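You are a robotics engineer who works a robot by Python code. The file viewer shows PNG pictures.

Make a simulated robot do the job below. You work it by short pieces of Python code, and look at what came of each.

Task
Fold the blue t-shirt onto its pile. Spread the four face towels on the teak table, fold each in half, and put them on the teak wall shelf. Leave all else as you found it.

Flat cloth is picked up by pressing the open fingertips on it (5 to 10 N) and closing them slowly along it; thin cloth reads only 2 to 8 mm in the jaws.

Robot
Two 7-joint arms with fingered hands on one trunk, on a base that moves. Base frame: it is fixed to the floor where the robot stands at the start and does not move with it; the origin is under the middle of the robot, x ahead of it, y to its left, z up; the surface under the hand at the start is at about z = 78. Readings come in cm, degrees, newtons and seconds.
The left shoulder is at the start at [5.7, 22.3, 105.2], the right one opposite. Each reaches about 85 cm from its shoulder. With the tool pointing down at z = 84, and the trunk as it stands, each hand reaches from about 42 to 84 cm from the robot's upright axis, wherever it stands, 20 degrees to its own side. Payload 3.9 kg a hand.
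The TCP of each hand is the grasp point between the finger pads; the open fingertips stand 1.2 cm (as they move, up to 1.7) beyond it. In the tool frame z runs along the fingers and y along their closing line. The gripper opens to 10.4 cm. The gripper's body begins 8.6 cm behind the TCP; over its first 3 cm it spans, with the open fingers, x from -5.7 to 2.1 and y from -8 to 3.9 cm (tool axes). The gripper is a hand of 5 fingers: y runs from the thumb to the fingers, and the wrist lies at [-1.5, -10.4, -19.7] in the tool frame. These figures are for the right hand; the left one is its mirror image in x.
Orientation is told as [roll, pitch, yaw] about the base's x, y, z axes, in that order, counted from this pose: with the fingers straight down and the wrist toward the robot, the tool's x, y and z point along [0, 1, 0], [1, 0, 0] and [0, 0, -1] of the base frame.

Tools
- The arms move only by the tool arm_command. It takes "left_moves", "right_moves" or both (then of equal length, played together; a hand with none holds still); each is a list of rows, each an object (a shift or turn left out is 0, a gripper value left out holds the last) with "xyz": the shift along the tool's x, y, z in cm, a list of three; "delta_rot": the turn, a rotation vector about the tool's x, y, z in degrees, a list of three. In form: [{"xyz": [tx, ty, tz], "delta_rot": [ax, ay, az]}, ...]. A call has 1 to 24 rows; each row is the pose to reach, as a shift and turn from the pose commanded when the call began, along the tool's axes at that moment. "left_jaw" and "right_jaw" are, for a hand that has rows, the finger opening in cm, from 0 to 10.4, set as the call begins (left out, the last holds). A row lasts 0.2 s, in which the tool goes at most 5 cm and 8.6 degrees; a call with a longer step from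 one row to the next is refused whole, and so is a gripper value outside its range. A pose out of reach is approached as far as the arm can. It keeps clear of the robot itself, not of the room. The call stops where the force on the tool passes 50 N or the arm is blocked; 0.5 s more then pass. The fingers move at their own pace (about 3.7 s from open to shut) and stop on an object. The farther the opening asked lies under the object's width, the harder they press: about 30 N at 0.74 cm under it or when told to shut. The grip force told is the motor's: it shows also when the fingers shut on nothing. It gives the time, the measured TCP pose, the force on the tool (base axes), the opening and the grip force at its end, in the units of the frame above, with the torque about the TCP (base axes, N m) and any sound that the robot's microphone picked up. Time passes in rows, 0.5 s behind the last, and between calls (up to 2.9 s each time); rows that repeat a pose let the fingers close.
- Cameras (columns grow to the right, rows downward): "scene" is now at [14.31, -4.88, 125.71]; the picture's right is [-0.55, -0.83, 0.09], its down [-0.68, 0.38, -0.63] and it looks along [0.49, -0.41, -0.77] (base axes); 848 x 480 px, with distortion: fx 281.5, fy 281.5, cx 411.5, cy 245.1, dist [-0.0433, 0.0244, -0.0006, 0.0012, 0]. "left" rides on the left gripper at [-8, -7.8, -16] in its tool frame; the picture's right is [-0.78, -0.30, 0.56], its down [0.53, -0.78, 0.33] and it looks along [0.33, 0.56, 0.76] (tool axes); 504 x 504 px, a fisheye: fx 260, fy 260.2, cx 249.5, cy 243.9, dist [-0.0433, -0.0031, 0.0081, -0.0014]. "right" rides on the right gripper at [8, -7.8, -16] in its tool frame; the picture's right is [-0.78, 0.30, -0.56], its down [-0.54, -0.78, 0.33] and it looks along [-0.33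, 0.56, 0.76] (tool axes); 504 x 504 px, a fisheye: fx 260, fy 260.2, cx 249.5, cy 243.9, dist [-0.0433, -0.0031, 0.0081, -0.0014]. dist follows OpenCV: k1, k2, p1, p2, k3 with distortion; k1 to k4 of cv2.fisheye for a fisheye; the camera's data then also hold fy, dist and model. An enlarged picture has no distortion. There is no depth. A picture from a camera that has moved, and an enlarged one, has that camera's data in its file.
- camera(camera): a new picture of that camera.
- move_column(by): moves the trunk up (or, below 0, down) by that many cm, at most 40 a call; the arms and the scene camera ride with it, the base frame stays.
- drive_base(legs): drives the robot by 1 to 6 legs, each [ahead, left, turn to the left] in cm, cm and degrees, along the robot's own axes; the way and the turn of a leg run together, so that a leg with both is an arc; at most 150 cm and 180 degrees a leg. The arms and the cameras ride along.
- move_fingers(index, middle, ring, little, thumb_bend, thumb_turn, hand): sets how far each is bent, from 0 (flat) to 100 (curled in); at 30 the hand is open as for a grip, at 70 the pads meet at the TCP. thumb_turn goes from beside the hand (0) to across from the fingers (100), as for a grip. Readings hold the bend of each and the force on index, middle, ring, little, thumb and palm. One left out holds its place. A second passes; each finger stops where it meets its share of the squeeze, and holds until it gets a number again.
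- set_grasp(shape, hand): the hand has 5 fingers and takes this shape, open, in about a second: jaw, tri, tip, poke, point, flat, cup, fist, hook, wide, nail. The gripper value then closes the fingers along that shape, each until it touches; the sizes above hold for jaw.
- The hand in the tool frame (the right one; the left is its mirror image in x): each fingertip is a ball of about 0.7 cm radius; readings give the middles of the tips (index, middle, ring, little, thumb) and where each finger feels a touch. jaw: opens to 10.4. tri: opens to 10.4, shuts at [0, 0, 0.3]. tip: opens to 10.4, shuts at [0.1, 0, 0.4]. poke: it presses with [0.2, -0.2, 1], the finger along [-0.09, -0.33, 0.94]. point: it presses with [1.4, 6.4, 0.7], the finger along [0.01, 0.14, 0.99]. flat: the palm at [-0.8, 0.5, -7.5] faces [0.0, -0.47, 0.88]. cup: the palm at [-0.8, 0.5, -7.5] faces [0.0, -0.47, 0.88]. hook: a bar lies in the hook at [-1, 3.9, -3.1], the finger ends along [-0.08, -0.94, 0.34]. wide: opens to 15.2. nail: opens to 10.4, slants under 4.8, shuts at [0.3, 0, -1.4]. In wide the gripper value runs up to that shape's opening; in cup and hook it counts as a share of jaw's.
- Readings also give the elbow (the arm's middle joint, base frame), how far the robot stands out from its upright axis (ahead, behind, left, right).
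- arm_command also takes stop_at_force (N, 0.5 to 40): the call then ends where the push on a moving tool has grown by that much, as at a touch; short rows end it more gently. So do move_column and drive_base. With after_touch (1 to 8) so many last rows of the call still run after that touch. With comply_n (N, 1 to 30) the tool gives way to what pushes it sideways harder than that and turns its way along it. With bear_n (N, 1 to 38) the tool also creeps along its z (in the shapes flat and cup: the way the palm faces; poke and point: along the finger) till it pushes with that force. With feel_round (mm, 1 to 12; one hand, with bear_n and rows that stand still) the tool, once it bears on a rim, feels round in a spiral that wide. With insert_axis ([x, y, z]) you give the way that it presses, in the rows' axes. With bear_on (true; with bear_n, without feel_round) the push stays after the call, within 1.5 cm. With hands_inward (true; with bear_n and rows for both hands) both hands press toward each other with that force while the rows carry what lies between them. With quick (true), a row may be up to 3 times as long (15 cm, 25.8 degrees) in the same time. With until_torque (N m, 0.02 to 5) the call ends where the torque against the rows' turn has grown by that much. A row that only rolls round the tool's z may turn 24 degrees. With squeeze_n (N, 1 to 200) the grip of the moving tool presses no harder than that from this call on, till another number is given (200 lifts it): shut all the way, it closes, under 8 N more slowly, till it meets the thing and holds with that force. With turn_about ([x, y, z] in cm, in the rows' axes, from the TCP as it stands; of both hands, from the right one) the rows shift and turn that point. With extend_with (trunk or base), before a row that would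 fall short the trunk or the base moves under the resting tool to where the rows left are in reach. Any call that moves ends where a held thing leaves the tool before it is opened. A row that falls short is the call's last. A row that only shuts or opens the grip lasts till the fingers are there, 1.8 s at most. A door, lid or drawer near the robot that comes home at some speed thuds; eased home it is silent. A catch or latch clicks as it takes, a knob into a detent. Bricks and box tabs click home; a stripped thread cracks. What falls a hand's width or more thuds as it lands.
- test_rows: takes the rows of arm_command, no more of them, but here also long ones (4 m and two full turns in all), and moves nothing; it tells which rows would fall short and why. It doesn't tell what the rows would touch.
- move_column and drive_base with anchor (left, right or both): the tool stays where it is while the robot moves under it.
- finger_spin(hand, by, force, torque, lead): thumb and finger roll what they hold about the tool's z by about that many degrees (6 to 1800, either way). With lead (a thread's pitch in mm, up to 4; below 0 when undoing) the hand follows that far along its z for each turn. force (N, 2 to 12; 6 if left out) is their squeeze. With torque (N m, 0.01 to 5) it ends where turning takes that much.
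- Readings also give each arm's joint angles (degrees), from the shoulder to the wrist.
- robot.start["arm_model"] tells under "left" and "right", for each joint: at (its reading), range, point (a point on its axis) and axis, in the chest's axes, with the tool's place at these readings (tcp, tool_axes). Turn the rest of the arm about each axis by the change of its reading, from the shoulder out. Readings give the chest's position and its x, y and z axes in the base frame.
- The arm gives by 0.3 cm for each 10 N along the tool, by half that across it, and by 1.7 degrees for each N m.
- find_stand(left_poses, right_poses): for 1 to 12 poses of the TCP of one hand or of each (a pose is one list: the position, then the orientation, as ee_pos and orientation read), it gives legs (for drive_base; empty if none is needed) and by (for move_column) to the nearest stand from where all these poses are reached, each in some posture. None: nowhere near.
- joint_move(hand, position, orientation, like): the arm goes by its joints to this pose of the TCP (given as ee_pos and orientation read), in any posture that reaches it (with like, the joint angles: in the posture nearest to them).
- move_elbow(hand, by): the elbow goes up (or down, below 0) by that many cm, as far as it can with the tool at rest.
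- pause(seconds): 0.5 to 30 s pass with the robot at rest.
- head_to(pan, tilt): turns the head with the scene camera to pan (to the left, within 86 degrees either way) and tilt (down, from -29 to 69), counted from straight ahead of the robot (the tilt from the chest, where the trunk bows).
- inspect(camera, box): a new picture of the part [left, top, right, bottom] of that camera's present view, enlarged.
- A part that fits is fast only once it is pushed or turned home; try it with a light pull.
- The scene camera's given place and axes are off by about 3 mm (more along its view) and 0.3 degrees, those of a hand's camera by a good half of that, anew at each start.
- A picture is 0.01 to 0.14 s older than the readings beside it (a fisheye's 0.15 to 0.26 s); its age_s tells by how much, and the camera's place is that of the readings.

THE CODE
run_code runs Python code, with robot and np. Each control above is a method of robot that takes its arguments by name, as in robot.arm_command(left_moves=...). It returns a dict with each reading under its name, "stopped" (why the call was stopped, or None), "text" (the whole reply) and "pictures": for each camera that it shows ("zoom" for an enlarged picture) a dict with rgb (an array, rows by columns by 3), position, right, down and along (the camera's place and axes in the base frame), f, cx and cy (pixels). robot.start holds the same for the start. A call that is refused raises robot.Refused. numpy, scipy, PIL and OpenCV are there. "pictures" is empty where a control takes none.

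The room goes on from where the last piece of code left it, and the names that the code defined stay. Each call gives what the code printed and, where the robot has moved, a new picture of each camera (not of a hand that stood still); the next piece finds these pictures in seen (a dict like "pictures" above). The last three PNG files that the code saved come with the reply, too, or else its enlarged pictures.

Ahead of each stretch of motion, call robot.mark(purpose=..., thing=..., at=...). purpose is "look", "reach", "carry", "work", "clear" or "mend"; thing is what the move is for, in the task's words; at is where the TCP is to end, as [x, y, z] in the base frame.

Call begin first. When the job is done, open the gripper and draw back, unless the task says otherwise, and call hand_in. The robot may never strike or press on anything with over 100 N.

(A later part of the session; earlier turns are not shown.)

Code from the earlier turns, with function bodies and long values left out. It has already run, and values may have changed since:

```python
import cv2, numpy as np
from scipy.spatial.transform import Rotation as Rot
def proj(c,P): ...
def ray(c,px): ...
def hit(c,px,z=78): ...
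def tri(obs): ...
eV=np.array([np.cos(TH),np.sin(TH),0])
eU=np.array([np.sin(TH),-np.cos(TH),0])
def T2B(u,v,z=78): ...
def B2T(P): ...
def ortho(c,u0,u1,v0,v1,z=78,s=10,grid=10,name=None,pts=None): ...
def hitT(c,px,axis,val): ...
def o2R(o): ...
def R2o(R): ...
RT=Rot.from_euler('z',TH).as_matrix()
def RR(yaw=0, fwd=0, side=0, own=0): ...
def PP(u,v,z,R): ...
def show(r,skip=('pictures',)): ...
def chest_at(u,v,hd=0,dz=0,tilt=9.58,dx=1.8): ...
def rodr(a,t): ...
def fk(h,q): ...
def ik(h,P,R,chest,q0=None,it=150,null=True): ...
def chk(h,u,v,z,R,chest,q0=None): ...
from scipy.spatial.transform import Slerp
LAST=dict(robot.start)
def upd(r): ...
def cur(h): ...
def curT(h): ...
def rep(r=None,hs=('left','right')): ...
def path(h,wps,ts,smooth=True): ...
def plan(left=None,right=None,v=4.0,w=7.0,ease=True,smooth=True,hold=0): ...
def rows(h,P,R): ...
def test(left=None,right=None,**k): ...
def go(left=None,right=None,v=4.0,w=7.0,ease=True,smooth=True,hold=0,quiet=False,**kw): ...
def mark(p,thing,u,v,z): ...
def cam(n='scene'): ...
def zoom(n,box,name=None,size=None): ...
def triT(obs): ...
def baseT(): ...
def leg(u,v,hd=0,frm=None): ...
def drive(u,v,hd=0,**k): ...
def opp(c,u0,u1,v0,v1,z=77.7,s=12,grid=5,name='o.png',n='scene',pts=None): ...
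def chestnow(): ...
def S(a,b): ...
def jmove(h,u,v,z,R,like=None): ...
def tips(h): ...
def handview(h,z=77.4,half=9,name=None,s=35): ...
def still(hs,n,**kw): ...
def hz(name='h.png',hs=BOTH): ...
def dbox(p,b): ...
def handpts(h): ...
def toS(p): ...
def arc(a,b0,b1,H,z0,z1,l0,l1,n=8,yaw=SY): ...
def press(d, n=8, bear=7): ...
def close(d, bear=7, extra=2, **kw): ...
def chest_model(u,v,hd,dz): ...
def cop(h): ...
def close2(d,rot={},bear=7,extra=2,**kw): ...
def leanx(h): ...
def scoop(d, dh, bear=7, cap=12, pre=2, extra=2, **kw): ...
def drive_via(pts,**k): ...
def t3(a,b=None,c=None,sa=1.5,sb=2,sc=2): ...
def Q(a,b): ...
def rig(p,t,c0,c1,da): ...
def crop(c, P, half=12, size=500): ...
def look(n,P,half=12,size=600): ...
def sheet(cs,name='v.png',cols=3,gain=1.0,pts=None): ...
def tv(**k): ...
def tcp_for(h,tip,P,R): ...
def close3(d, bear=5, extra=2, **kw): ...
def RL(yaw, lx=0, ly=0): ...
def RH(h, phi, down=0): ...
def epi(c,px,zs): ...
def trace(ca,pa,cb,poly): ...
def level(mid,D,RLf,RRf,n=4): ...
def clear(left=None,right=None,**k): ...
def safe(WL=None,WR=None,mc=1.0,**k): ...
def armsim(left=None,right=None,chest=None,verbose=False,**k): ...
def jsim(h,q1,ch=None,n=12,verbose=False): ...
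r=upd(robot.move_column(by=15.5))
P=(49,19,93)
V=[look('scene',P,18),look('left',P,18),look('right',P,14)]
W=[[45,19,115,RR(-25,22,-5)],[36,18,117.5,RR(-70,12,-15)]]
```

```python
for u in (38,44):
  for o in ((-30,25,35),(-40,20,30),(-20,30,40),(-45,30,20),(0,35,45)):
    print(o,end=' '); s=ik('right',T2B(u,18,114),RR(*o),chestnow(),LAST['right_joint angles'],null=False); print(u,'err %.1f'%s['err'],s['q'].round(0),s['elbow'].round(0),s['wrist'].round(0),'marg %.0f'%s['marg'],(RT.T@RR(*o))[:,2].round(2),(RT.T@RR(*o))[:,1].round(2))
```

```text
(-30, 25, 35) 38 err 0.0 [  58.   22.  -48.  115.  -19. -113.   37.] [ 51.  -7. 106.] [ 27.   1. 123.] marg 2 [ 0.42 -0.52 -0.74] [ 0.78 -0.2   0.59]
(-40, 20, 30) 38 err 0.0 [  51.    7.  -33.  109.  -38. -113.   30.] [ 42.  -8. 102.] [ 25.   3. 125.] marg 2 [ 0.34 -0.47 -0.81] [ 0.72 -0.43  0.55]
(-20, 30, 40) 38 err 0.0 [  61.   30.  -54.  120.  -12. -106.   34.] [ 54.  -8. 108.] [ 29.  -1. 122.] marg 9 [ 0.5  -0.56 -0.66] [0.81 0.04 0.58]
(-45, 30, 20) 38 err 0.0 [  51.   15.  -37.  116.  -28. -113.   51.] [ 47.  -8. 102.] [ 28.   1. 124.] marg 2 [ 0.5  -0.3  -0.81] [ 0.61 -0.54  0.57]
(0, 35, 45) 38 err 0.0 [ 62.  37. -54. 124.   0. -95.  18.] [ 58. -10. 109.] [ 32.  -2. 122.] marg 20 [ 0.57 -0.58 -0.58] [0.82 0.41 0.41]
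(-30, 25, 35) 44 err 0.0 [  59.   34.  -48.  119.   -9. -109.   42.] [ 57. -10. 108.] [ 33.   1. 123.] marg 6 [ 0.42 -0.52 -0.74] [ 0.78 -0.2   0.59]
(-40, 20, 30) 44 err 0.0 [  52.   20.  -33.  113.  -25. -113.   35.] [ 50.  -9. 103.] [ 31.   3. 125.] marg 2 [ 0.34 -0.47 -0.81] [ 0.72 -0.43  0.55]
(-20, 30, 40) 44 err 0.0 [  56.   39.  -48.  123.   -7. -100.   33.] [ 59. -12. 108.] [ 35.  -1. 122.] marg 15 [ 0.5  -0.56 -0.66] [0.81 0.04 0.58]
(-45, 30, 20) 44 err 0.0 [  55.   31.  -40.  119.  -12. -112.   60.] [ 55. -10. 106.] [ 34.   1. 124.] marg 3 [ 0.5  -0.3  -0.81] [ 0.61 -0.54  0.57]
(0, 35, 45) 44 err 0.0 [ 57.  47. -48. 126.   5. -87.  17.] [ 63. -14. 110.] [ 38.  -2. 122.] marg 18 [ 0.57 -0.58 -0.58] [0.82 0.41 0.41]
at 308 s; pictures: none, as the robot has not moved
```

```python
WR=[[47,19,112.5,RR(-10,30,20)],[44,18,114,RR(-20,30,40)]]
RLw=RH('left',35,25)
sl=Slerp([0,1],Rot.from_matrix([cur('left')[1],RLw]))
WL=[[8,21,101,sl(0.5).as_matrix()],[20,10,97,RLw]]
a=armsim(WL,WR,v=3.5); b=safe(WL,WR,v=3.5)
if a>2 and b:
    mark('work','yellow face towel',44,18,114)
    go(WL,WR,v=3.5)
    robot.camera(camera='scene')
    P=(42,18,97); V=[look('scene',P,19),look('left',P,19),look('right',P,14)]; sheet(V,gain=1.1)
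```

```text
left arm {} end elb [  7. -36.  91.] q [ -7. -21. -20. 122. -14. -49.  63.] marg 2
right arm {} end elb [ 59. -12. 108.] q [  57.   39.  -48.  123.   -7. -100.   34.] marg 15
left {}
right {}
N 17 ['every row is in reach']
  | left joints allow a turn about the tool's z of: [330.0, 0.0]
  | right joints allow a turn about the tool's z of: [120.0, -250.0]
  | stops so far: 1
left T [19.91 10.04 96.88] ori [-65.  -0.  35.] F [0.5, 1.3, -0.9] w 2.58 gf 0.0 ff [0.0, 0.1, 0.0, 0.1, 0.1, 0.0] elb [ -1. -33.  89.] q [ -0.  -6. -28. 122. -18. -53.  84.]
right T [ 43.86  17.94 114.01] ori [-36. -35.   3.] F [0.0, -0.1, 0.0] w 0.0 gf 29.9 ff [0.0, 0.1, 0.0, 0.0, 0.1, 0.1] elb [ 59. -12. 108.] q [  57.   39.  -48.  123.   -7. -100.   34.]
base [ 17.3 -35.3] 0.0 chest [ 17.5 -38.1 121.4] t 312.2
at 313 s; pictures: scene, right, left, v.png
```

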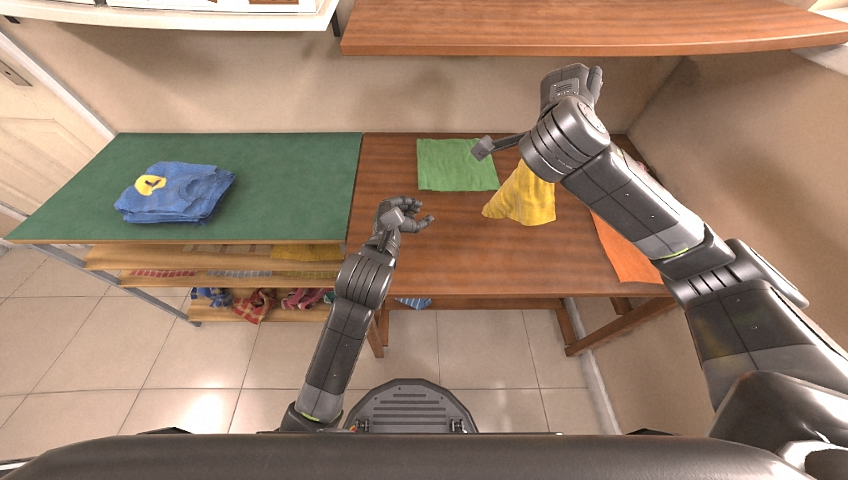

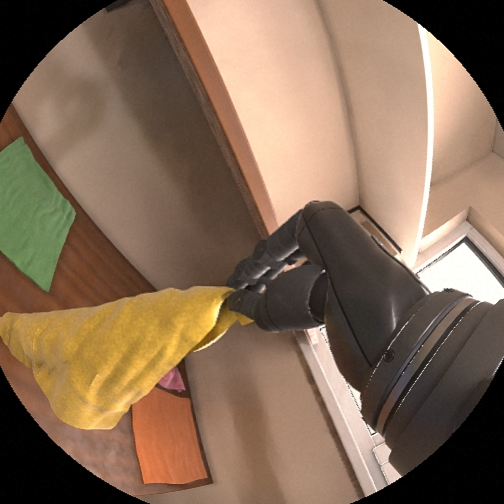

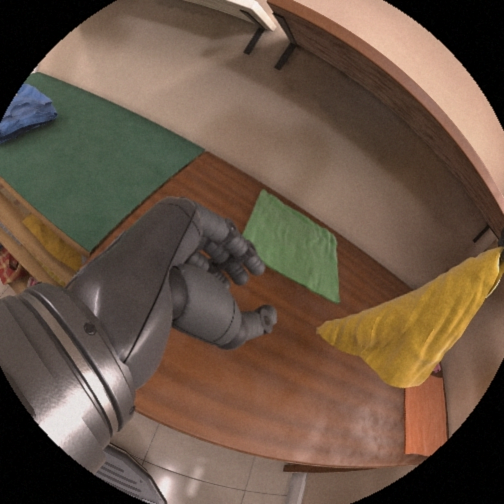

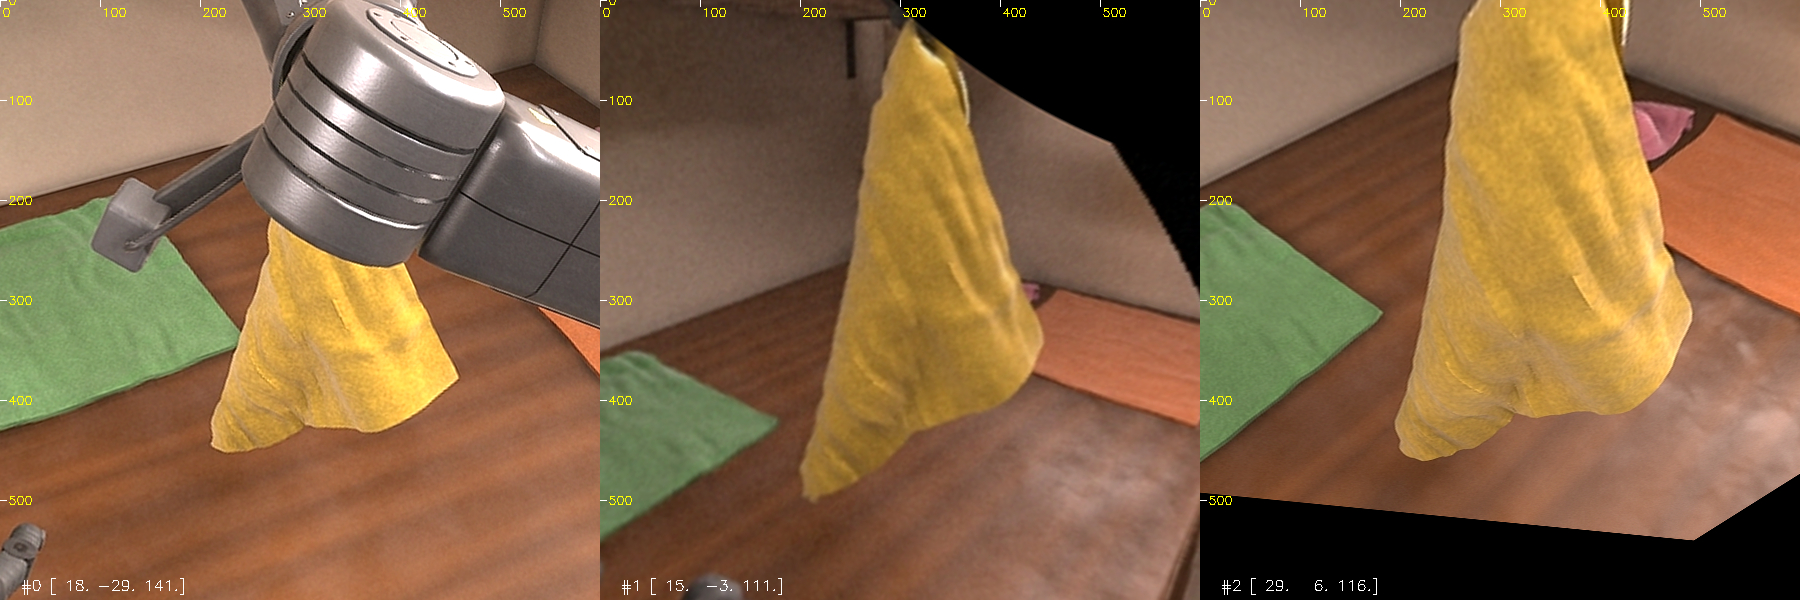

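```python
for u in (38,46):
  for o in ((-90,45,0),(-100,45,-20),(-100,60,-20),(-110,50,-30),(-90,60,10),(-90,35,-25),(-110,60,10)):
    R=RR(*o); Rt=RT.T@R; xaz=np.degrees(np.arctan2(Rt[0,0],-Rt[1,0]))
    s=ik('right',T2B(u,18,113),R,chestnow(),LAST['right_joint angles'],null=False); print(o,u,'err %.1f'%s['err'],s['q'].round(0),s['elbow'].round(0),s['wrist'].round(0),'marg %.0f'%s['marg'],'xaz %.0f xup %.2f'%(xaz,Rt[2,0]))
```

```text
(-90, 45, 0) 38 err 0.0 [  45.  -10.  -15.  110.  -51. -113.   85.] [ 33. -11.  99.] [ 28.   3. 126.] marg 2 xaz 90 xup 0.71
(-100, 45, -20) 38 err 2.6 [  51.  -21.    6.  109.  -50. -113.   89.] [ 28.  -9. 103.] [ 34.   4. 130.] marg 2 xaz 60 xup 0.59
(-100, 60, -20) 38 err 0.0 [  42.  -12.   -7.  117.  -39. -113.  110.] [ 33. -12.  99.] [ 32.   1. 126.] marg 2 xaz 47 xup 0.74
(-110, 50, -30) 38 err 6.2 [  55.  -21.   15.  110.  -46. -113.  100.] [ 28.  -8. 105.] [ 39.   4. 131.] marg 2 xaz 43 xup 0.45
(-90, 60, 10) 38 err 0.0 [  42.    9.  -34.  116.  -43. -111.  107.] [ 44. -12.  98.] [ 26.   0. 120.] marg 4 xaz 107 xup 0.85
(-90, 35, -25) 38 err 4.3 [  56.  -21.   13.  106.  -51. -113.   74.] [ 28.  -8. 105.] [ 37.   6. 131.] marg 2 xaz 74 xup 0.52
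(-110, 60, 10) 38 err 0.0 [  42.   -4.  -23.  111.  -50. -113.  112.] [ 36. -12.  98.] [ 26.   2. 123.] marg 2 xaz 67 xup 0.86
(-90, 45, 0) 46 err 0.0 [  44.    1.   -9.  114.  -39. -113.   83.] [ 40. -10.  99.] [ 36.   3. 126.] marg 2 xaz 90 xup 0.71
(-100, 45, -20) 46 err 0.0 [  55.  -19.   18.  110.  -48. -113.   79.] [ 30.  -8. 105.] [ 41.   4. 130.] marg 2 xaz 60 xup 0.59
(-100, 60, -20) 46 err 0.0 [  43.   -3.    2.  118.  -28. -113.  106.] [ 38. -11.  98.] [ 40.   1. 126.] marg 2 xaz 47 xup 0.74
(-110, 50, -30) 46 err 2.7 [  61.  -21.   30.  109.  -48. -113.   87.] [ 29.  -7. 108.] [ 45.   4. 131.] marg 2 xaz 43 xup 0.45
(-90, 60, 10) 46 err 0.0 [  38.   19.  -25.  120.  -34. -106.  105.] [ 49. -14.  98.] [ 34.   0. 120.] marg 9 xaz 107 xup 0.85
(-90, 35, -25) 46 err 0.2 [  61.  -21.   26.  106.  -51. -113.   62.] [ 29.  -7. 107.] [ 43.   5. 131.] marg 2 xaz 74 xup 0.52
(-110, 60, 10) 46 err 0.0 [  41.    9.  -18.  116.  -37. -113.  112.] [ 44. -12.  98.] [ 34.   2. 123.] marg 2 xaz 67 xup 0.86
at 313 s; pictures: none, as the robot has not moved
```

```python
res=[]
for u in (32,38,44):
 for yaw in (-90,-105):
  for fw in (0,15,30):
   for sd in (-30,-15,0,15):
    R=RR(yaw,fw,sd); Rt=RT.T@R; xaz=np.degrees(np.arctan2(Rt[0,0],-Rt[1,0]))
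    s=ik('right',T2B(u,19,112.5),R,chestnow(),[114,32,-94,90,81,-100,139],it=80)
    if s['err']<0.2 and s['aerr']<1: res.append((round(s['marg']),u,yaw,fw,sd,round(xaz),s['q'].round(0),s['elbow'].round(0),s['wrist'].round(0)))
res.sort(key=lambda t:-t[0])
for t in [t for t in res if t[5]<=90][:14]: print(t)
```

```text
(16, 32, -90, 15, -30, 82, array([104.,  32., -88.,  86.,  86., -99., 151.]), array([ 55.,  -6., 128.]), array([ 32.,  12., 134.]))
(16, 44, -90, 30, -30, 74, array([ 92.,  51., -73., 100.,  69., -99., 151.]), array([ 64., -12., 123.]), array([ 43.,   8., 132.]))
(15, 38, -90, 15, -30, 82, array([ 103.,   40.,  -86.,   87.,   85., -100.,  144.]), array([ 59.,  -9., 127.]), array([ 38.,  12., 134.]))
(15, 44, -90, 15, -30, 82, array([ 101.,   46.,  -83.,   87.,   83., -100.,  136.]), array([ 62., -11., 126.]), array([ 44.,  12., 134.]))
(13, 32, -105, 15, -30, 69, array([ 107.,   29.,  -91.,   78.,   96., -101.,  159.]), array([ 54.,  -6., 129.]), array([ 33.,  15., 135.]))
(13, 38, -90, 30, -30, 74, array([  94.,   43.,  -76.,  100.,   70., -101.,  159.]), array([ 61.,  -9., 123.]), array([ 37.,   8., 132.]))
(13, 38, -105, 15, -30, 69, array([ 106.,   37.,  -90.,   79.,   94., -102.,  153.]), array([ 58.,  -8., 128.]), array([ 39.,  15., 135.]))
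(11, 44, -105, 15, -30, 69, array([ 104.,   43.,  -88.,   78.,   91., -104.,  146.]), array([ 60., -10., 127.]), array([ 45.,  15., 135.]))
(11, 44, -105, 30, -30, 61, array([  98.,   49.,  -79.,   93.,   80., -100.,  161.]), array([ 63., -12., 125.]), array([ 44.,  10., 133.]))
(10, 32, -90, 0, -30, 90, array([ 106.,   26.,  -91.,   70.,   96., -105.,  133.]), array([ 52.,  -5., 129.]), array([ 33.,  17., 135.]))
(9, 32, -90, 15, -15, 86, array([ 109.,   24.,  -96.,   83.,   83., -106.,  151.]), array([ 51.,  -5., 131.]), array([ 27.,  12., 133.]))
(9, 38, -90, 0, -30, 90, array([ 105.,   33.,  -90.,   71.,   94., -106.,  128.]), array([ 56.,  -7., 129.]), array([ 39.,  18., 135.]))
(9, 38, -90, 15, -15, 86, array([ 107.,   33.,  -94.,   86.,   79., -106.,  146.]), array([ 56.,  -7., 129.]), array([ 33.,  12., 133.]))
(8, 32, -105, 15, -15, 71, array([ 110.,   21.,  -99.,   75.,   92., -107.,  160.]), array([ 50.,  -5., 132.]), array([ 27.,  15., 134.]))
at 313 s; pictures: none, as the robot has not moved
```

```python
WR=[[42,19,113.5,RR(-45,25,0)],[38,19,113.5,RR(-95,20,-30)]]
a=armsim(None,WR,v=3.5,w=7.5); b=safe(None,WR,v=3.5,w=7.5)
if a>2 and b:
    mark('work','yellow face towel',38,19,113.5)
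    go(None,WR,v=3.5,w=7.5)
    robot.camera(camera='scene')
    P=(37,17,96); V=[look('scene',P,19),look('left',P,17),look('right',P,14)]; sheet(V,gain=1.1)
```

```text
right arm {} end elb [ 29.  -4. 114.] q [  73.  -21.   34.   90.  -65. -113.   64.] marg 2
right {}
N 19 ['every row is in reach']
  | right joints allow a turn about the tool's z of: [60.0, -120.0]
  | stops so far: 1
right T [ 38.02  19.07 113.5 ] ori [ 17.  32. -95.] F [-0.5, -0.3, -0.1] w 0.0 gf 30.5 ff [0.1, 0.0, 0.1, 0.0, 0.1, 0.1] elb [ 59.  -9. 129.] q [108.  40. -92.  89.  88. -97. 152.]
base [ 17.3 -35.3] 0.0 chest [ 17.5 -38.1 121.5] t 319.0
at 322 s; pictures: scene, right, v.png
```

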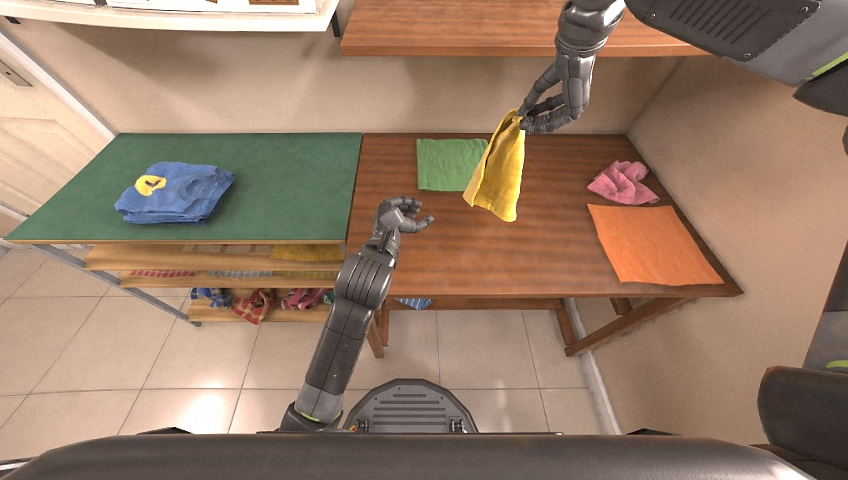

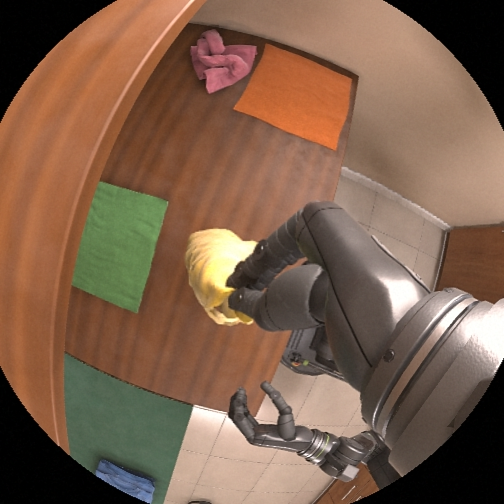

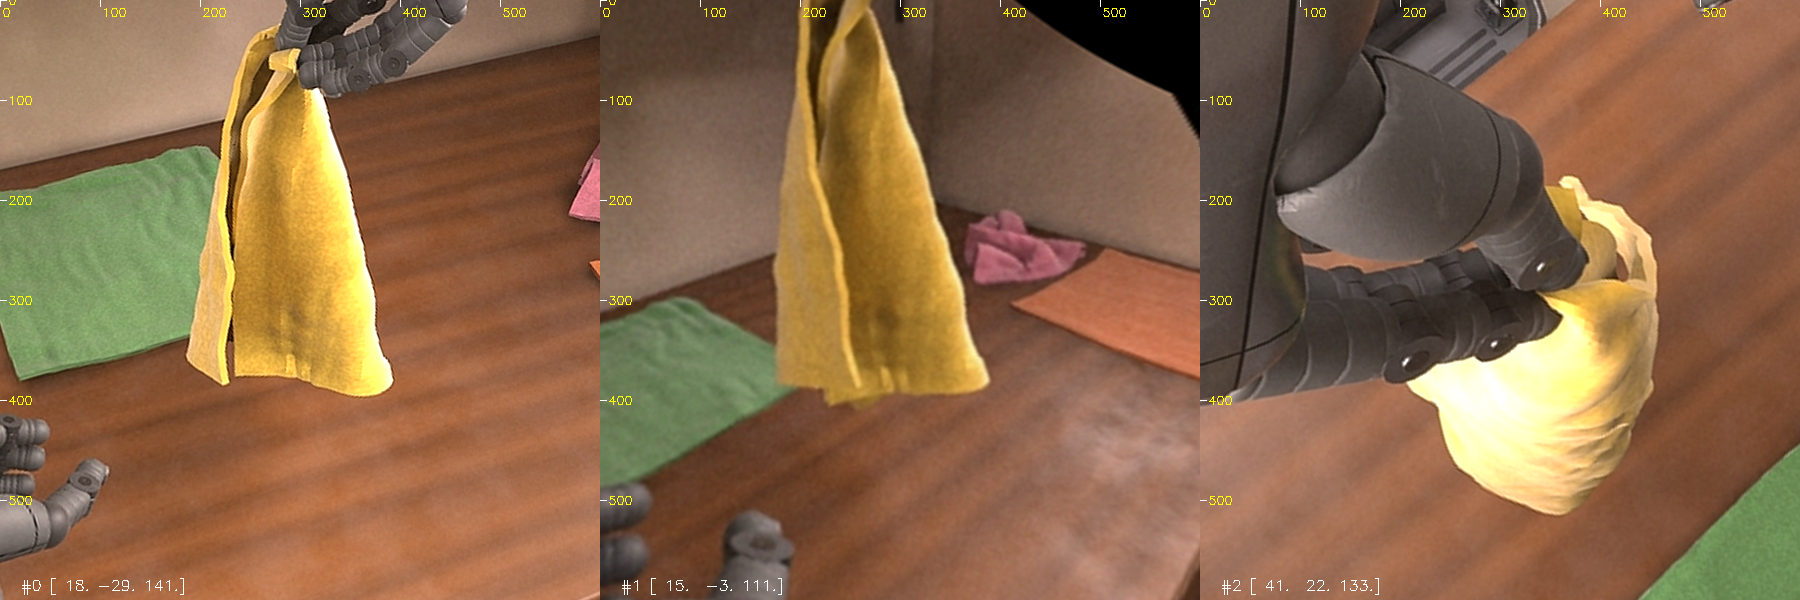

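```python
P=(33,14,92); V=[look('scene',P,8),look('left',P,8),look('right',(35,15,92),9)]; sheet(V,gain=1.1)
```

```text
at 324 s; pictures: v.png
```

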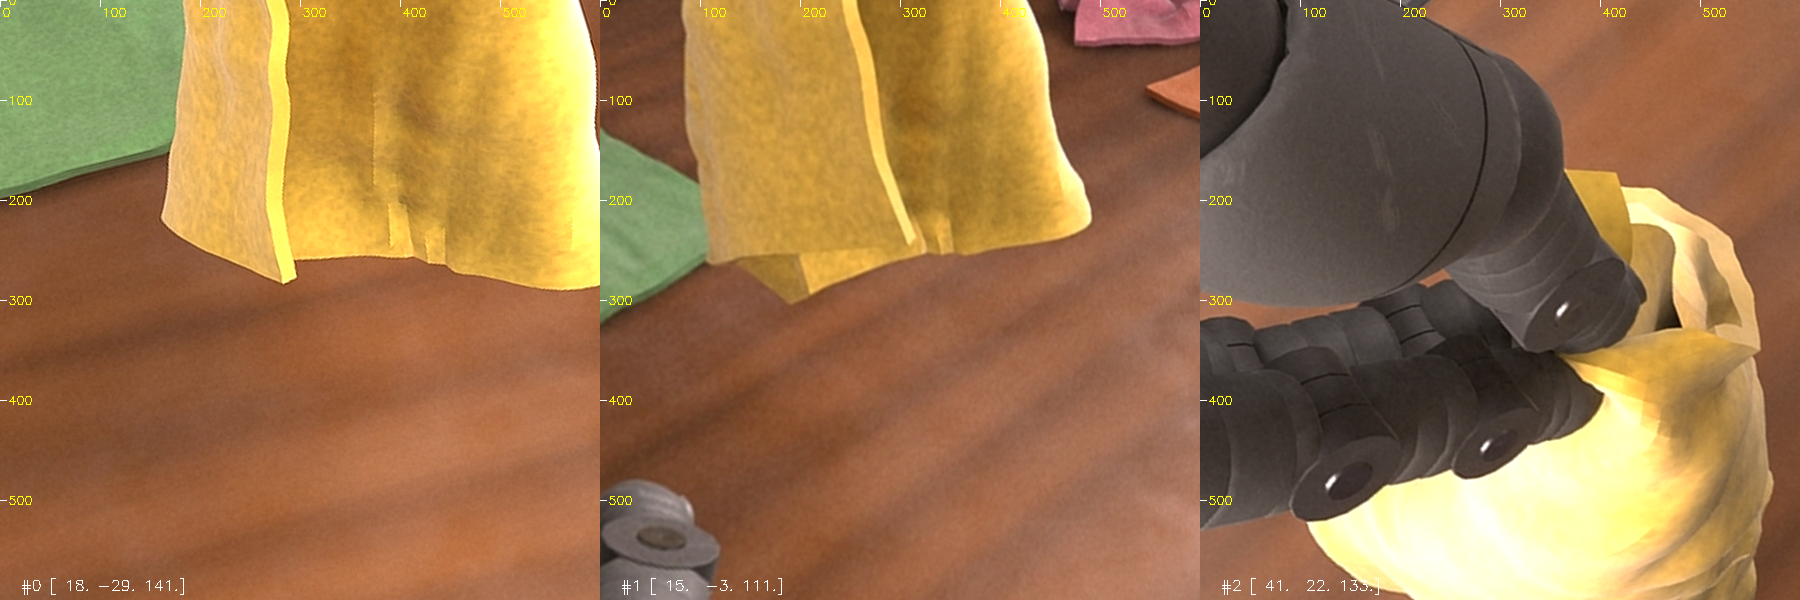

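```python
print('A',tv(v0=(288,280),v1=(313,243)))
print('A3',tv(v0=(288,280),v1=(313,243),v2=(440,188)))
print('bend',tv(v0=(162,220),v1=(108,262)))
trace(V[1],[(280,165),(265,80),(255,10)],V[0],[(288,280),(275,210),(282,110),(278,10)])
trace(V[1],[(250,249),(180,253)],V[0],[(288,280),(225,255),(162,220)])
print('D?',[hitT(V[1],(192,302),1,v).round(1) for v in (15,17,19,21)])
sheet(V,gain=1.1,pts=[hitT(V[1],(192,302),1,v) for v in (15,17,19,21)])
```

```text
A (array([32.1, 12.5, 94.8]), array([7.1, 7.5]))
A3 (array([31.8, 14.1, 94.1]), array([42.1, 50.4, 77.7]))
bend (array([30.4, 18.4, 92.2]), array([12.4, 12.6]))
(280, 165) (array([32.4, 14.1, 96.4]), array([0.5, 0.5]))
(265, 80) (array([32.9, 15.1, 98.1]), array([0.6, 0.5]))
(255, 10) (array([33. , 15.4, 99.8]), array([0.5, 0.4]))
(250, 249) (array([30.8, 13.5, 95. ]), array([0.4, 0.3]))
(180, 253) (array([30.2, 15.4, 94.3]), array([0.1, 0.1]))
D? [array([30.1, 15. , 93. ]), array([31.8, 17. , 91. ]), array([33.4, 19. , 89. ]), array([35.1, 21. , 87. ])]
at 324 s; pictures: v.png
```

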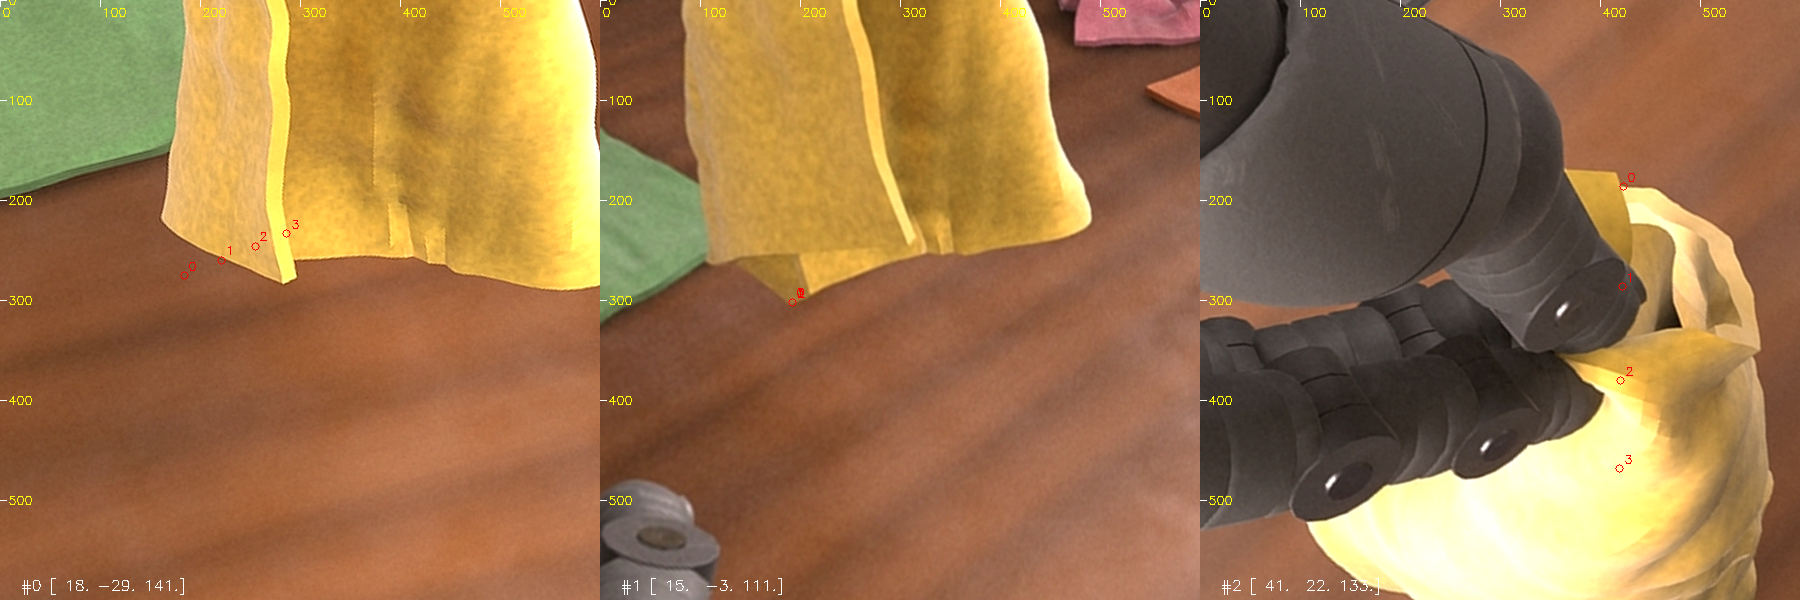

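```python
V0=V
RA=RH('left',78,22)
WL=[[29.9,8.6,98.2,RA]]
a=armsim(WL,None); b=safe(WL,None)
if a>2 and b:
    mark('reach','yellow face towel',31.4,15,96)
    go(WL,None,left_jaw=3.8)
    robot.camera(camera='scene')
    V=[look('scene',(32,13,95.5),7),look('left',(32,13,95.5),7),V0[1]]; sheet(V,gain=1.1); print(tips('left').round(1))
```

```text
left arm {} end elb [  8. -23.  94.] q [  21.  -21.  -62.   83.  -68. -101.  145.] marg 2
left {}
N 8 ["left hand would fall short: row 8 (row 8: the arm would meet the robot's body; short by 0.7 cm and 3.0 degrees; no clear posture reaches the last pose from here; it does with the base -10.0 cm ahead and 0.0 to the left; it does with the tool turned by [-5.0, 3.0, -14.0] degrees about the base axes; with extend_with the robot looks for a place from which the rows are in reach)"]
at 324 s; pictures: scene
```

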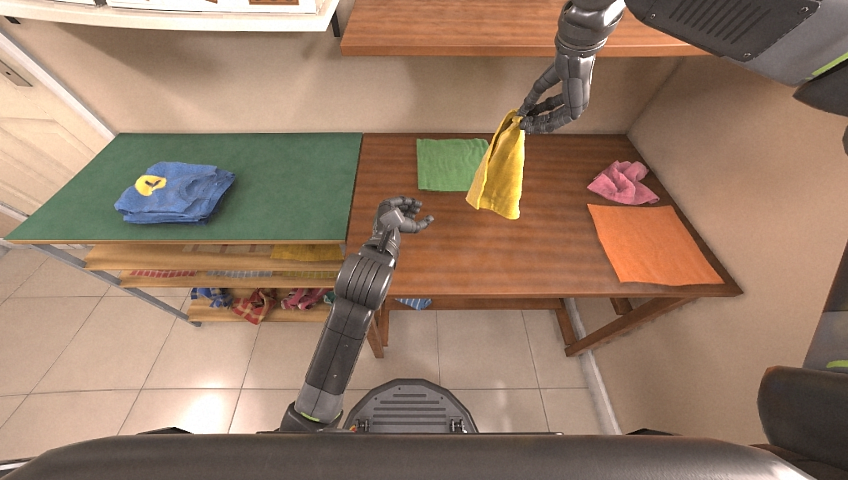

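```python
for az,dn in ((70,30),(66,30),(62,28)):
    RA=RH('left',az,dn); zt=np.array([RA[:,2]@eU,RA[:,2]@eV,RA[2,2]])
    pre=np.array([31.4,14.6,96.0])-6.5*zt
    WL=[list(pre)+[RA]]
    print(az,dn,pre.round(1))
    if safe(WL+[[31.4,14.6,96,RA]],None): break
else: WL=None
if WL:
    mark('reach','yellow face towel',31.4,14.6,96)
    go(WL,None,left_jaw=3.8)
    robot.camera(camera='scene')
    V=[look('scene',(32,13,95.5),7),look('left',(32,13,95.5),7),V0[1]]; sheet(V,gain=1.1); print(tips('left').round(1))
```

```text
70 30 [29.5  9.3 99.2]
left {}
N 8 ['every row is in reach']
  | left joints allow a turn about the tool's z of: [230.0, 0.0]
  | stops so far: 1
left T [29.52  9.26 99.3 ] ori [-60.   0.  70.] F [0.7, 1.8, -0.9] w 3.68 gf 0.0 ff [0.0, 0.1, 0.0, 0.1, 0.1, 0.0] elb [  5. -14.  98.] q [  41.  -13.  -74.   93.  -36. -115.  146.]
base [ 17.3 -35.3] 0.0 chest [ 17.6 -38.1 121.5] t 328.0
[[27.3 10.8 99.6]
 [27.  10.  98.2]
 [26.6  8.8 96.9]
 [25.8  7.3 96.3]
 [32.2  8.6 99.2]]
at 329 s; pictures: scene, left, v.png
```

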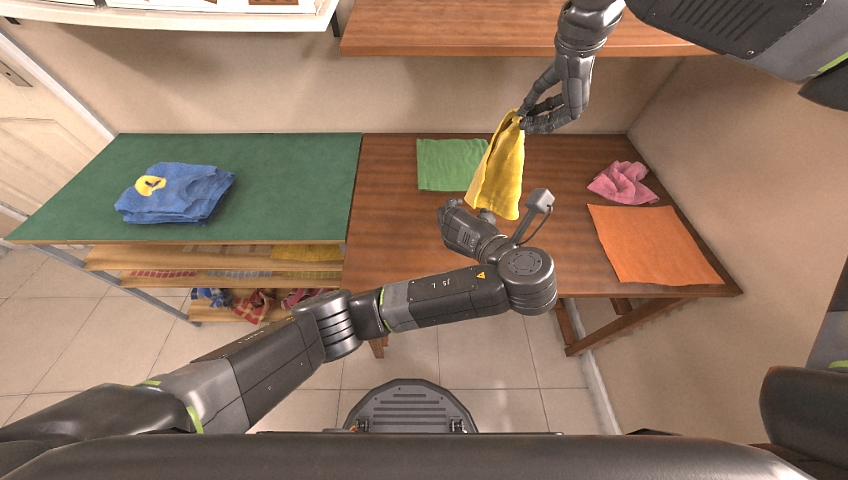

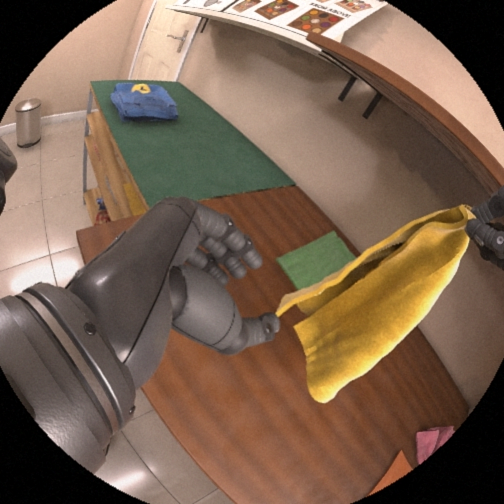

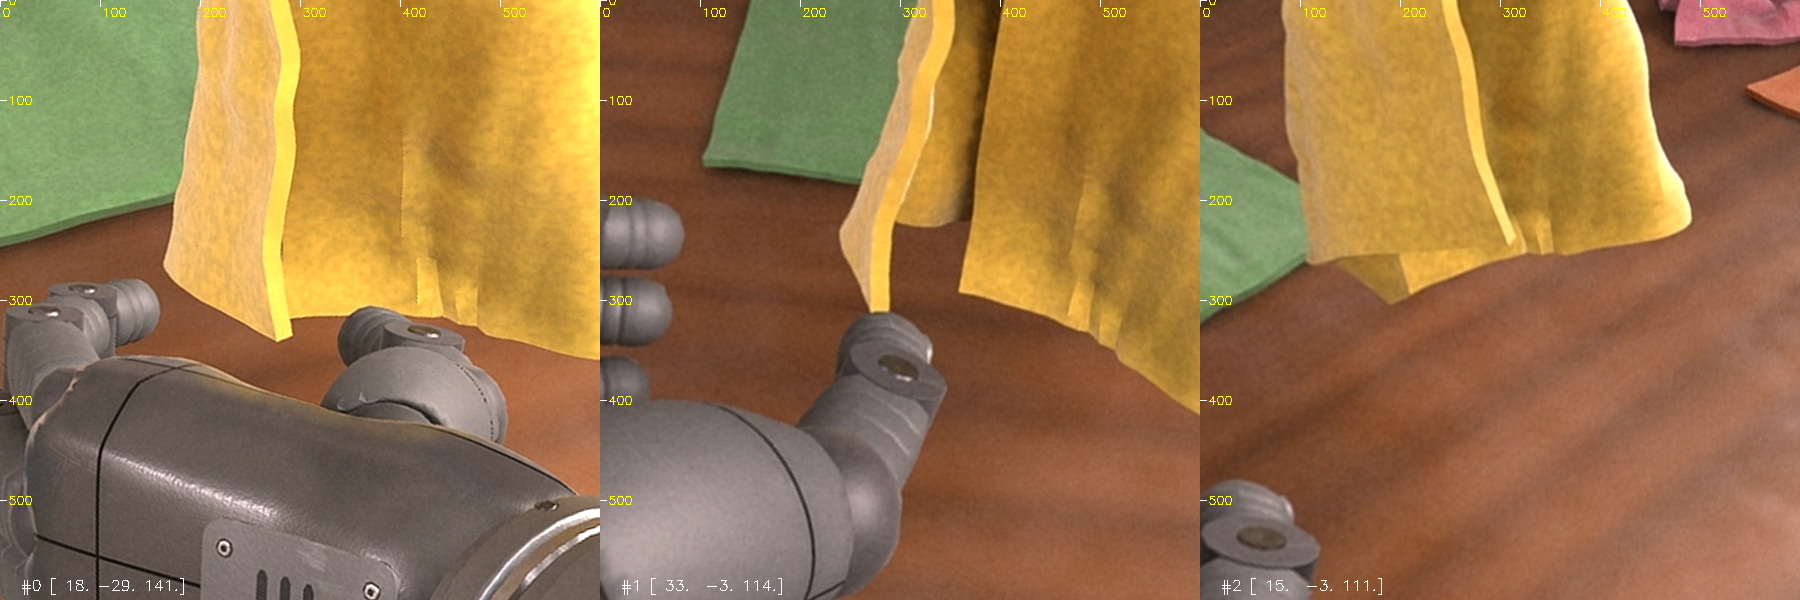

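```python
print('A',tv(v0=(283,340),v1=(280,314)),tv(v1=(280,314),v2=(313,243)),tv(v0=(283,340),v1=(280,314),v2=(313,243)))
E=trace(V[0],[(273,270),(280,190),(287,120),(290,50)],V[1],[(280,314),(283,230),(295,180),(320,115),(330,60),(345,10)])
print('bend',tv(v0=(163,265),v1=(241,232),v2=(108,262)))
print('D',tv(v1=(360,291),v2=(205,296)))
```

```text
A (array([31.5, 13.1, 94.5]), array([8.9, 8.7])) (array([31.6, 12.4, 95.5]), array([6.3, 6.2])) (array([31.5, 12.3, 95.4]), array([12.4, 11.9,  4.6]))
(273, 270) (array([31.5, 13.6, 96.1]), array([0.8, 0.8]))
(280, 190) (array([31.8, 13.8, 98.4]), array([0.5, 0.5]))
(287, 120) (array([32.3, 14.7, 99.6]), array([0.2, 0.3]))
(290, 50) (array([ 32.5,  15.3, 101.2]), array([0.1, 0.2]))
bend (array([29.9, 17.8, 92.8]), array([5.3, 5. , 9. ]))
D (array([33.4, 18.3, 89.7]), array([1.6, 1.6]))
at 329 s; pictures: none, as the robot has not moved
```

```python
go([[30.9,15.3,96.4,RA]],None,v=2)
hz('h2.png',('left',))
still(('left',),7,left_jaw=0)
hz('h.png',('left',)); V=[look('scene',(32,15,98),9),look('left',(32,15,98),9)]; sheet(V,gain=1.1)
```

```text
| left joints allow a turn about the tool's z of: [260.0, -10.0]
  | stops so far: 1
left T [30.84 15.33 96.32] ori [-60.  -0.  70.] F [0.7, 1.7, -0.5] w 3.68 gf 0.0 ff [0.1, 0.1, 0.1, 0.1, 0.0, 0.0] elb [  5. -10. 101.] q [  50.  -14.  -78.   78.  -23. -107.  157.]
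base [ 17.3 -35.3] 0.0 chest [ 17.6 -38.  121.5] t 330.1
  | left joints allow a turn about the tool's z of: [260.0, -10.0]
  | stops so far: 1
left T [30.83 15.3  96.33] ori [-60.  -0.  70.] F [0.9, 1.8, -0.5] w 0.0 gf 30.1 ff [0.0, 0.0, 0.0, 0.0, 0.0, 0.0] elb [  5. -10. 101.] q [  50.  -14.  -78.   78.  -23. -107.  157.]
base [ 17.3 -35.3] 0.0 chest [ 17.6 -38.  121.5] t 333.8
at 334 s; pictures: scene, left, h2.png, h.png, v.png
```

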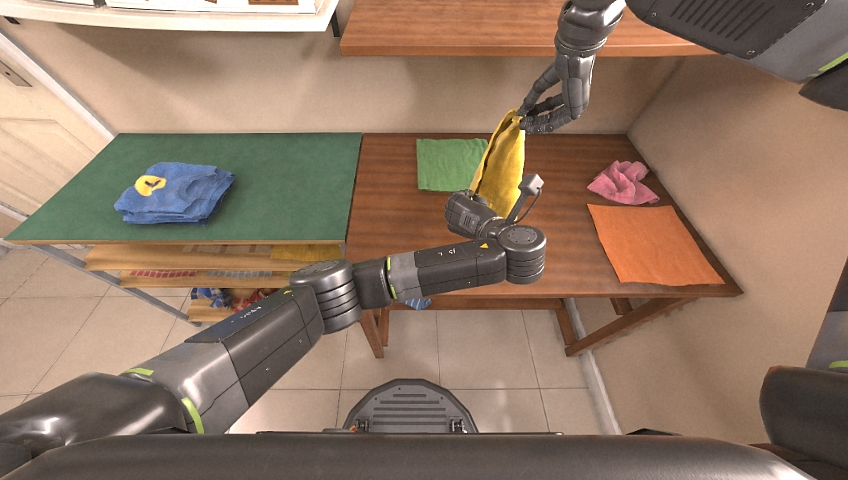

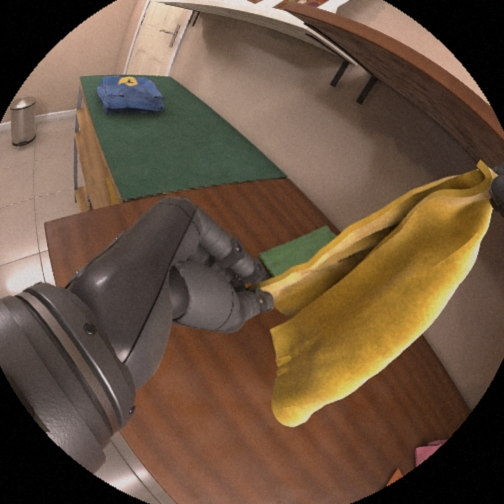

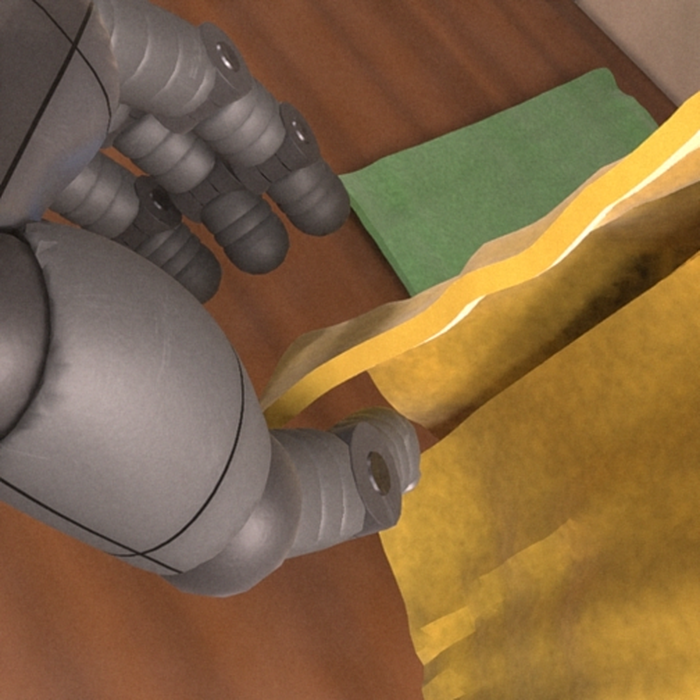

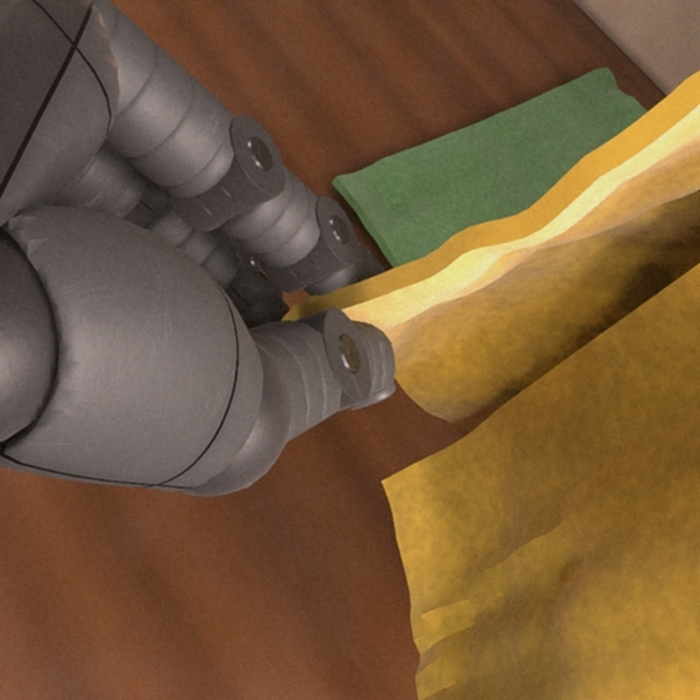

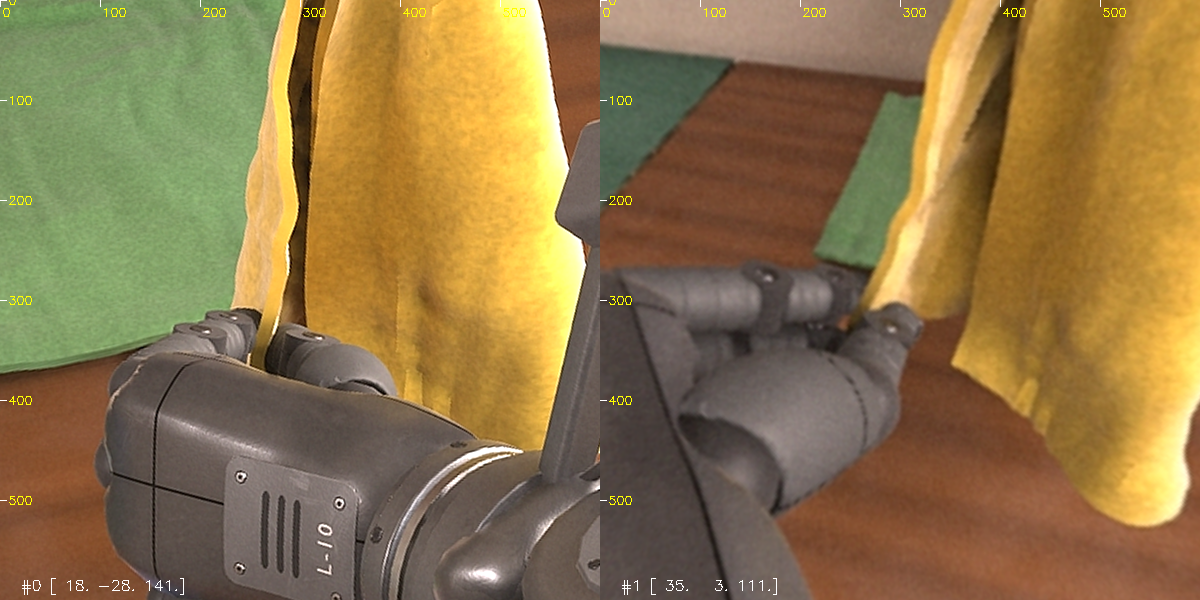

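```python
for fw,sd,yw in ((0,15,0),(10,15,-10),(10,20,-20),(0,25,-15),(20,25,-25)):
    print(fw,sd,yw)
    chk('left',6.8,3.5,104.5,RR(yw,fw,sd),chestnow(),LAST['left_joint angles']); chk('right',27.3,3.5,104.5,RR(-yw*0.5,fw,-sd),chestnow(),LAST['right_joint angles'])
WL,WR=level((17,4,105.5),20.4,RR(-10,8,18),RR(0,8,-18))
for a,b in zip(WL,WR): print(np.round(a[:3],1),np.round(b[:3],1))
armsim(WL,WR,v=3); safe(WL,WR,v=3)
```

```text
0 15 0
left (6.8, 3.5, 104.5) err 0.0 0.0 q [ 80.  51. -74. 135.  55. -83.  88.] elb [-29. -12. 118.] wr [  0.  -7. 123.] marg 9
right (27.3, 3.5, 104.5) err 0.0 0.0 q [ 80.  49. -75. 135.  55. -83.  89.] elb [ 63. -12. 118.] wr [ 34.  -7. 123.] marg 9
10 15 -10
left (6.8, 3.5, 104.5) err 0.0 0.0 q [ 66.  53. -65. 142.  40. -80.  79.] elb [-30. -15. 113.] wr [ -1. -10. 121.] marg 2
right (27.3, 3.5, 104.5) err 0.0 0.0 q [ 70.  50. -68. 141.  39. -85.  86.] elb [ 64. -13. 114.] wr [ 34. -10. 121.] marg 3
10 20 -20
left (6.8, 3.5, 104.5) err 0.0 0.0 q [ 55.  58. -55. 141.  42. -66.  66.] elb [-32. -18. 111.] wr [ -4.  -9. 120.] marg 3
right (27.3, 3.5, 104.5) err 0.0 0.0 q [ 60.  53. -60. 142.  38. -76.  79.] elb [ 65. -16. 112.] wr [ 36. -10. 120.] marg 2
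0 25 -15
left (6.8, 3.5, 104.5) err 0.0 0.0 q [ 60.  59. -56. 135.  57. -63.  67.] elb [-32. -18. 113.] wr [ -5.  -6. 121.] marg 9
right (27.3, 3.5, 104.5) err 0.0 0.0 q [ 64.  56. -60. 136.  54. -69.  77.] elb [ 66. -16. 113.] wr [ 38.  -7. 121.] marg 8
20 25 -25
left (6.8, 3.5, 104.5) err 1.9 2.5 q [ 33.  56. -40. 142.  27. -59.  61.] elb [-31. -22. 106.] wr [ -5. -10. 116.] marg 2
right (27.3, 3.5, 104.5) err 3.1 4.2 q [ 36.  49. -43. 142.  21. -74.  72.] elb [ 64. -20. 104.] wr [ 37. -11. 116.] marg 2
[24.1 12.3 98. ] [ 36.   15.5 112.2]
[ 17.9   9.5 100.1] [ 33.6  11.8 110.3]
[ 12.    6.7 102.6] [ 30.7   7.9 108.1]
[  6.8   4.  105.5] [ 27.2   4.  105.5]
left arm {} end elb [-31. -15. 116.] q [ 74.  56. -71. 140.  45. -73.  82.] marg 4
right arm {} end elb [ 64. -13. 127.] q [ 105.   51. -104.  139.   46.  -69.  107.] marg 5
left {}
right {}
N 17 ['every row is in reach']
at 334 s; pictures: scene
```

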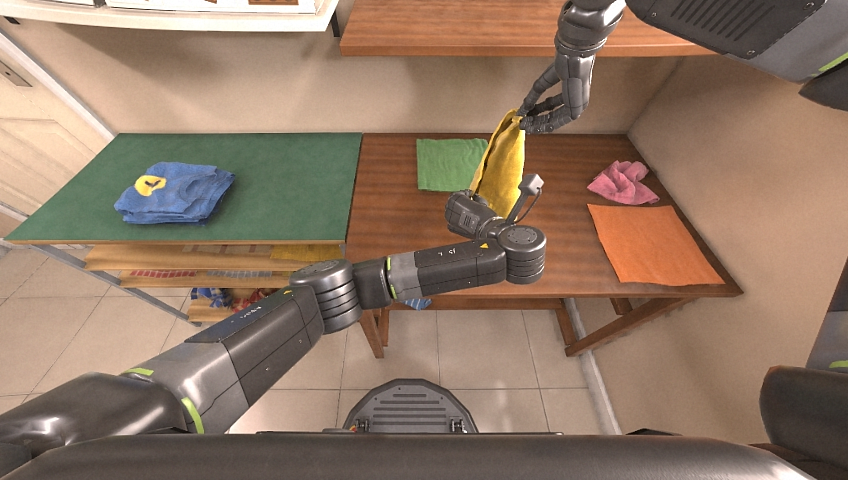

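```python
WL,WR=level((17,4.5,106.5),20.4,RR(-5,3,14),RR(0,3,-14))
if safe(WL,WR,v=3):
    mark('work','yellow face towel',27.2,4.5,106.5)
    go(WL,WR,v=3)
    robot.camera(camera='scene')
    V=[look('scene',(17,4.5,95),17),look('left',(19,4.5,96),12),look('right',(15,4.5,96),12)]; sheet(V,gain=1.0); hz()
```

```text
left {}
right {}
N 17 ['every row is in reach']
  | left joints allow a turn about the tool's z of: [240.0, -90.0]
  | right joints allow a turn about the tool's z of: [90.0, -250.0]
  | stops so far: 1
left T [  6.83   4.47 106.52] ori [-14.  -4.  -4.] F [-0.2, 0.4, -0.2] w 0.0 gf 29.7 ff [0.0, 0.0, 0.0, 0.0, 0.0, 0.0] elb [-29. -12. 115.] q [ 73.  49. -63. 135.  54. -86.  79.]
right T [ 27.2    4.36 106.47] ori [14. -3. -1.] F [-0.1, -0.2, 0.3] w 0.0 gf 30.7 ff [0.0, 0.0, 0.0, 0.0, 0.0, 0.1] elb [ 63. -12. 127.] q [ 106.   49. -100.  135.   58.  -72.   99.]
base [ 17.3 -35.3] 0.0 chest [ 17.3 -38.1 121.5] t 338.4
at 341 s; pictures: scene, right, left, v.png, h.png
```

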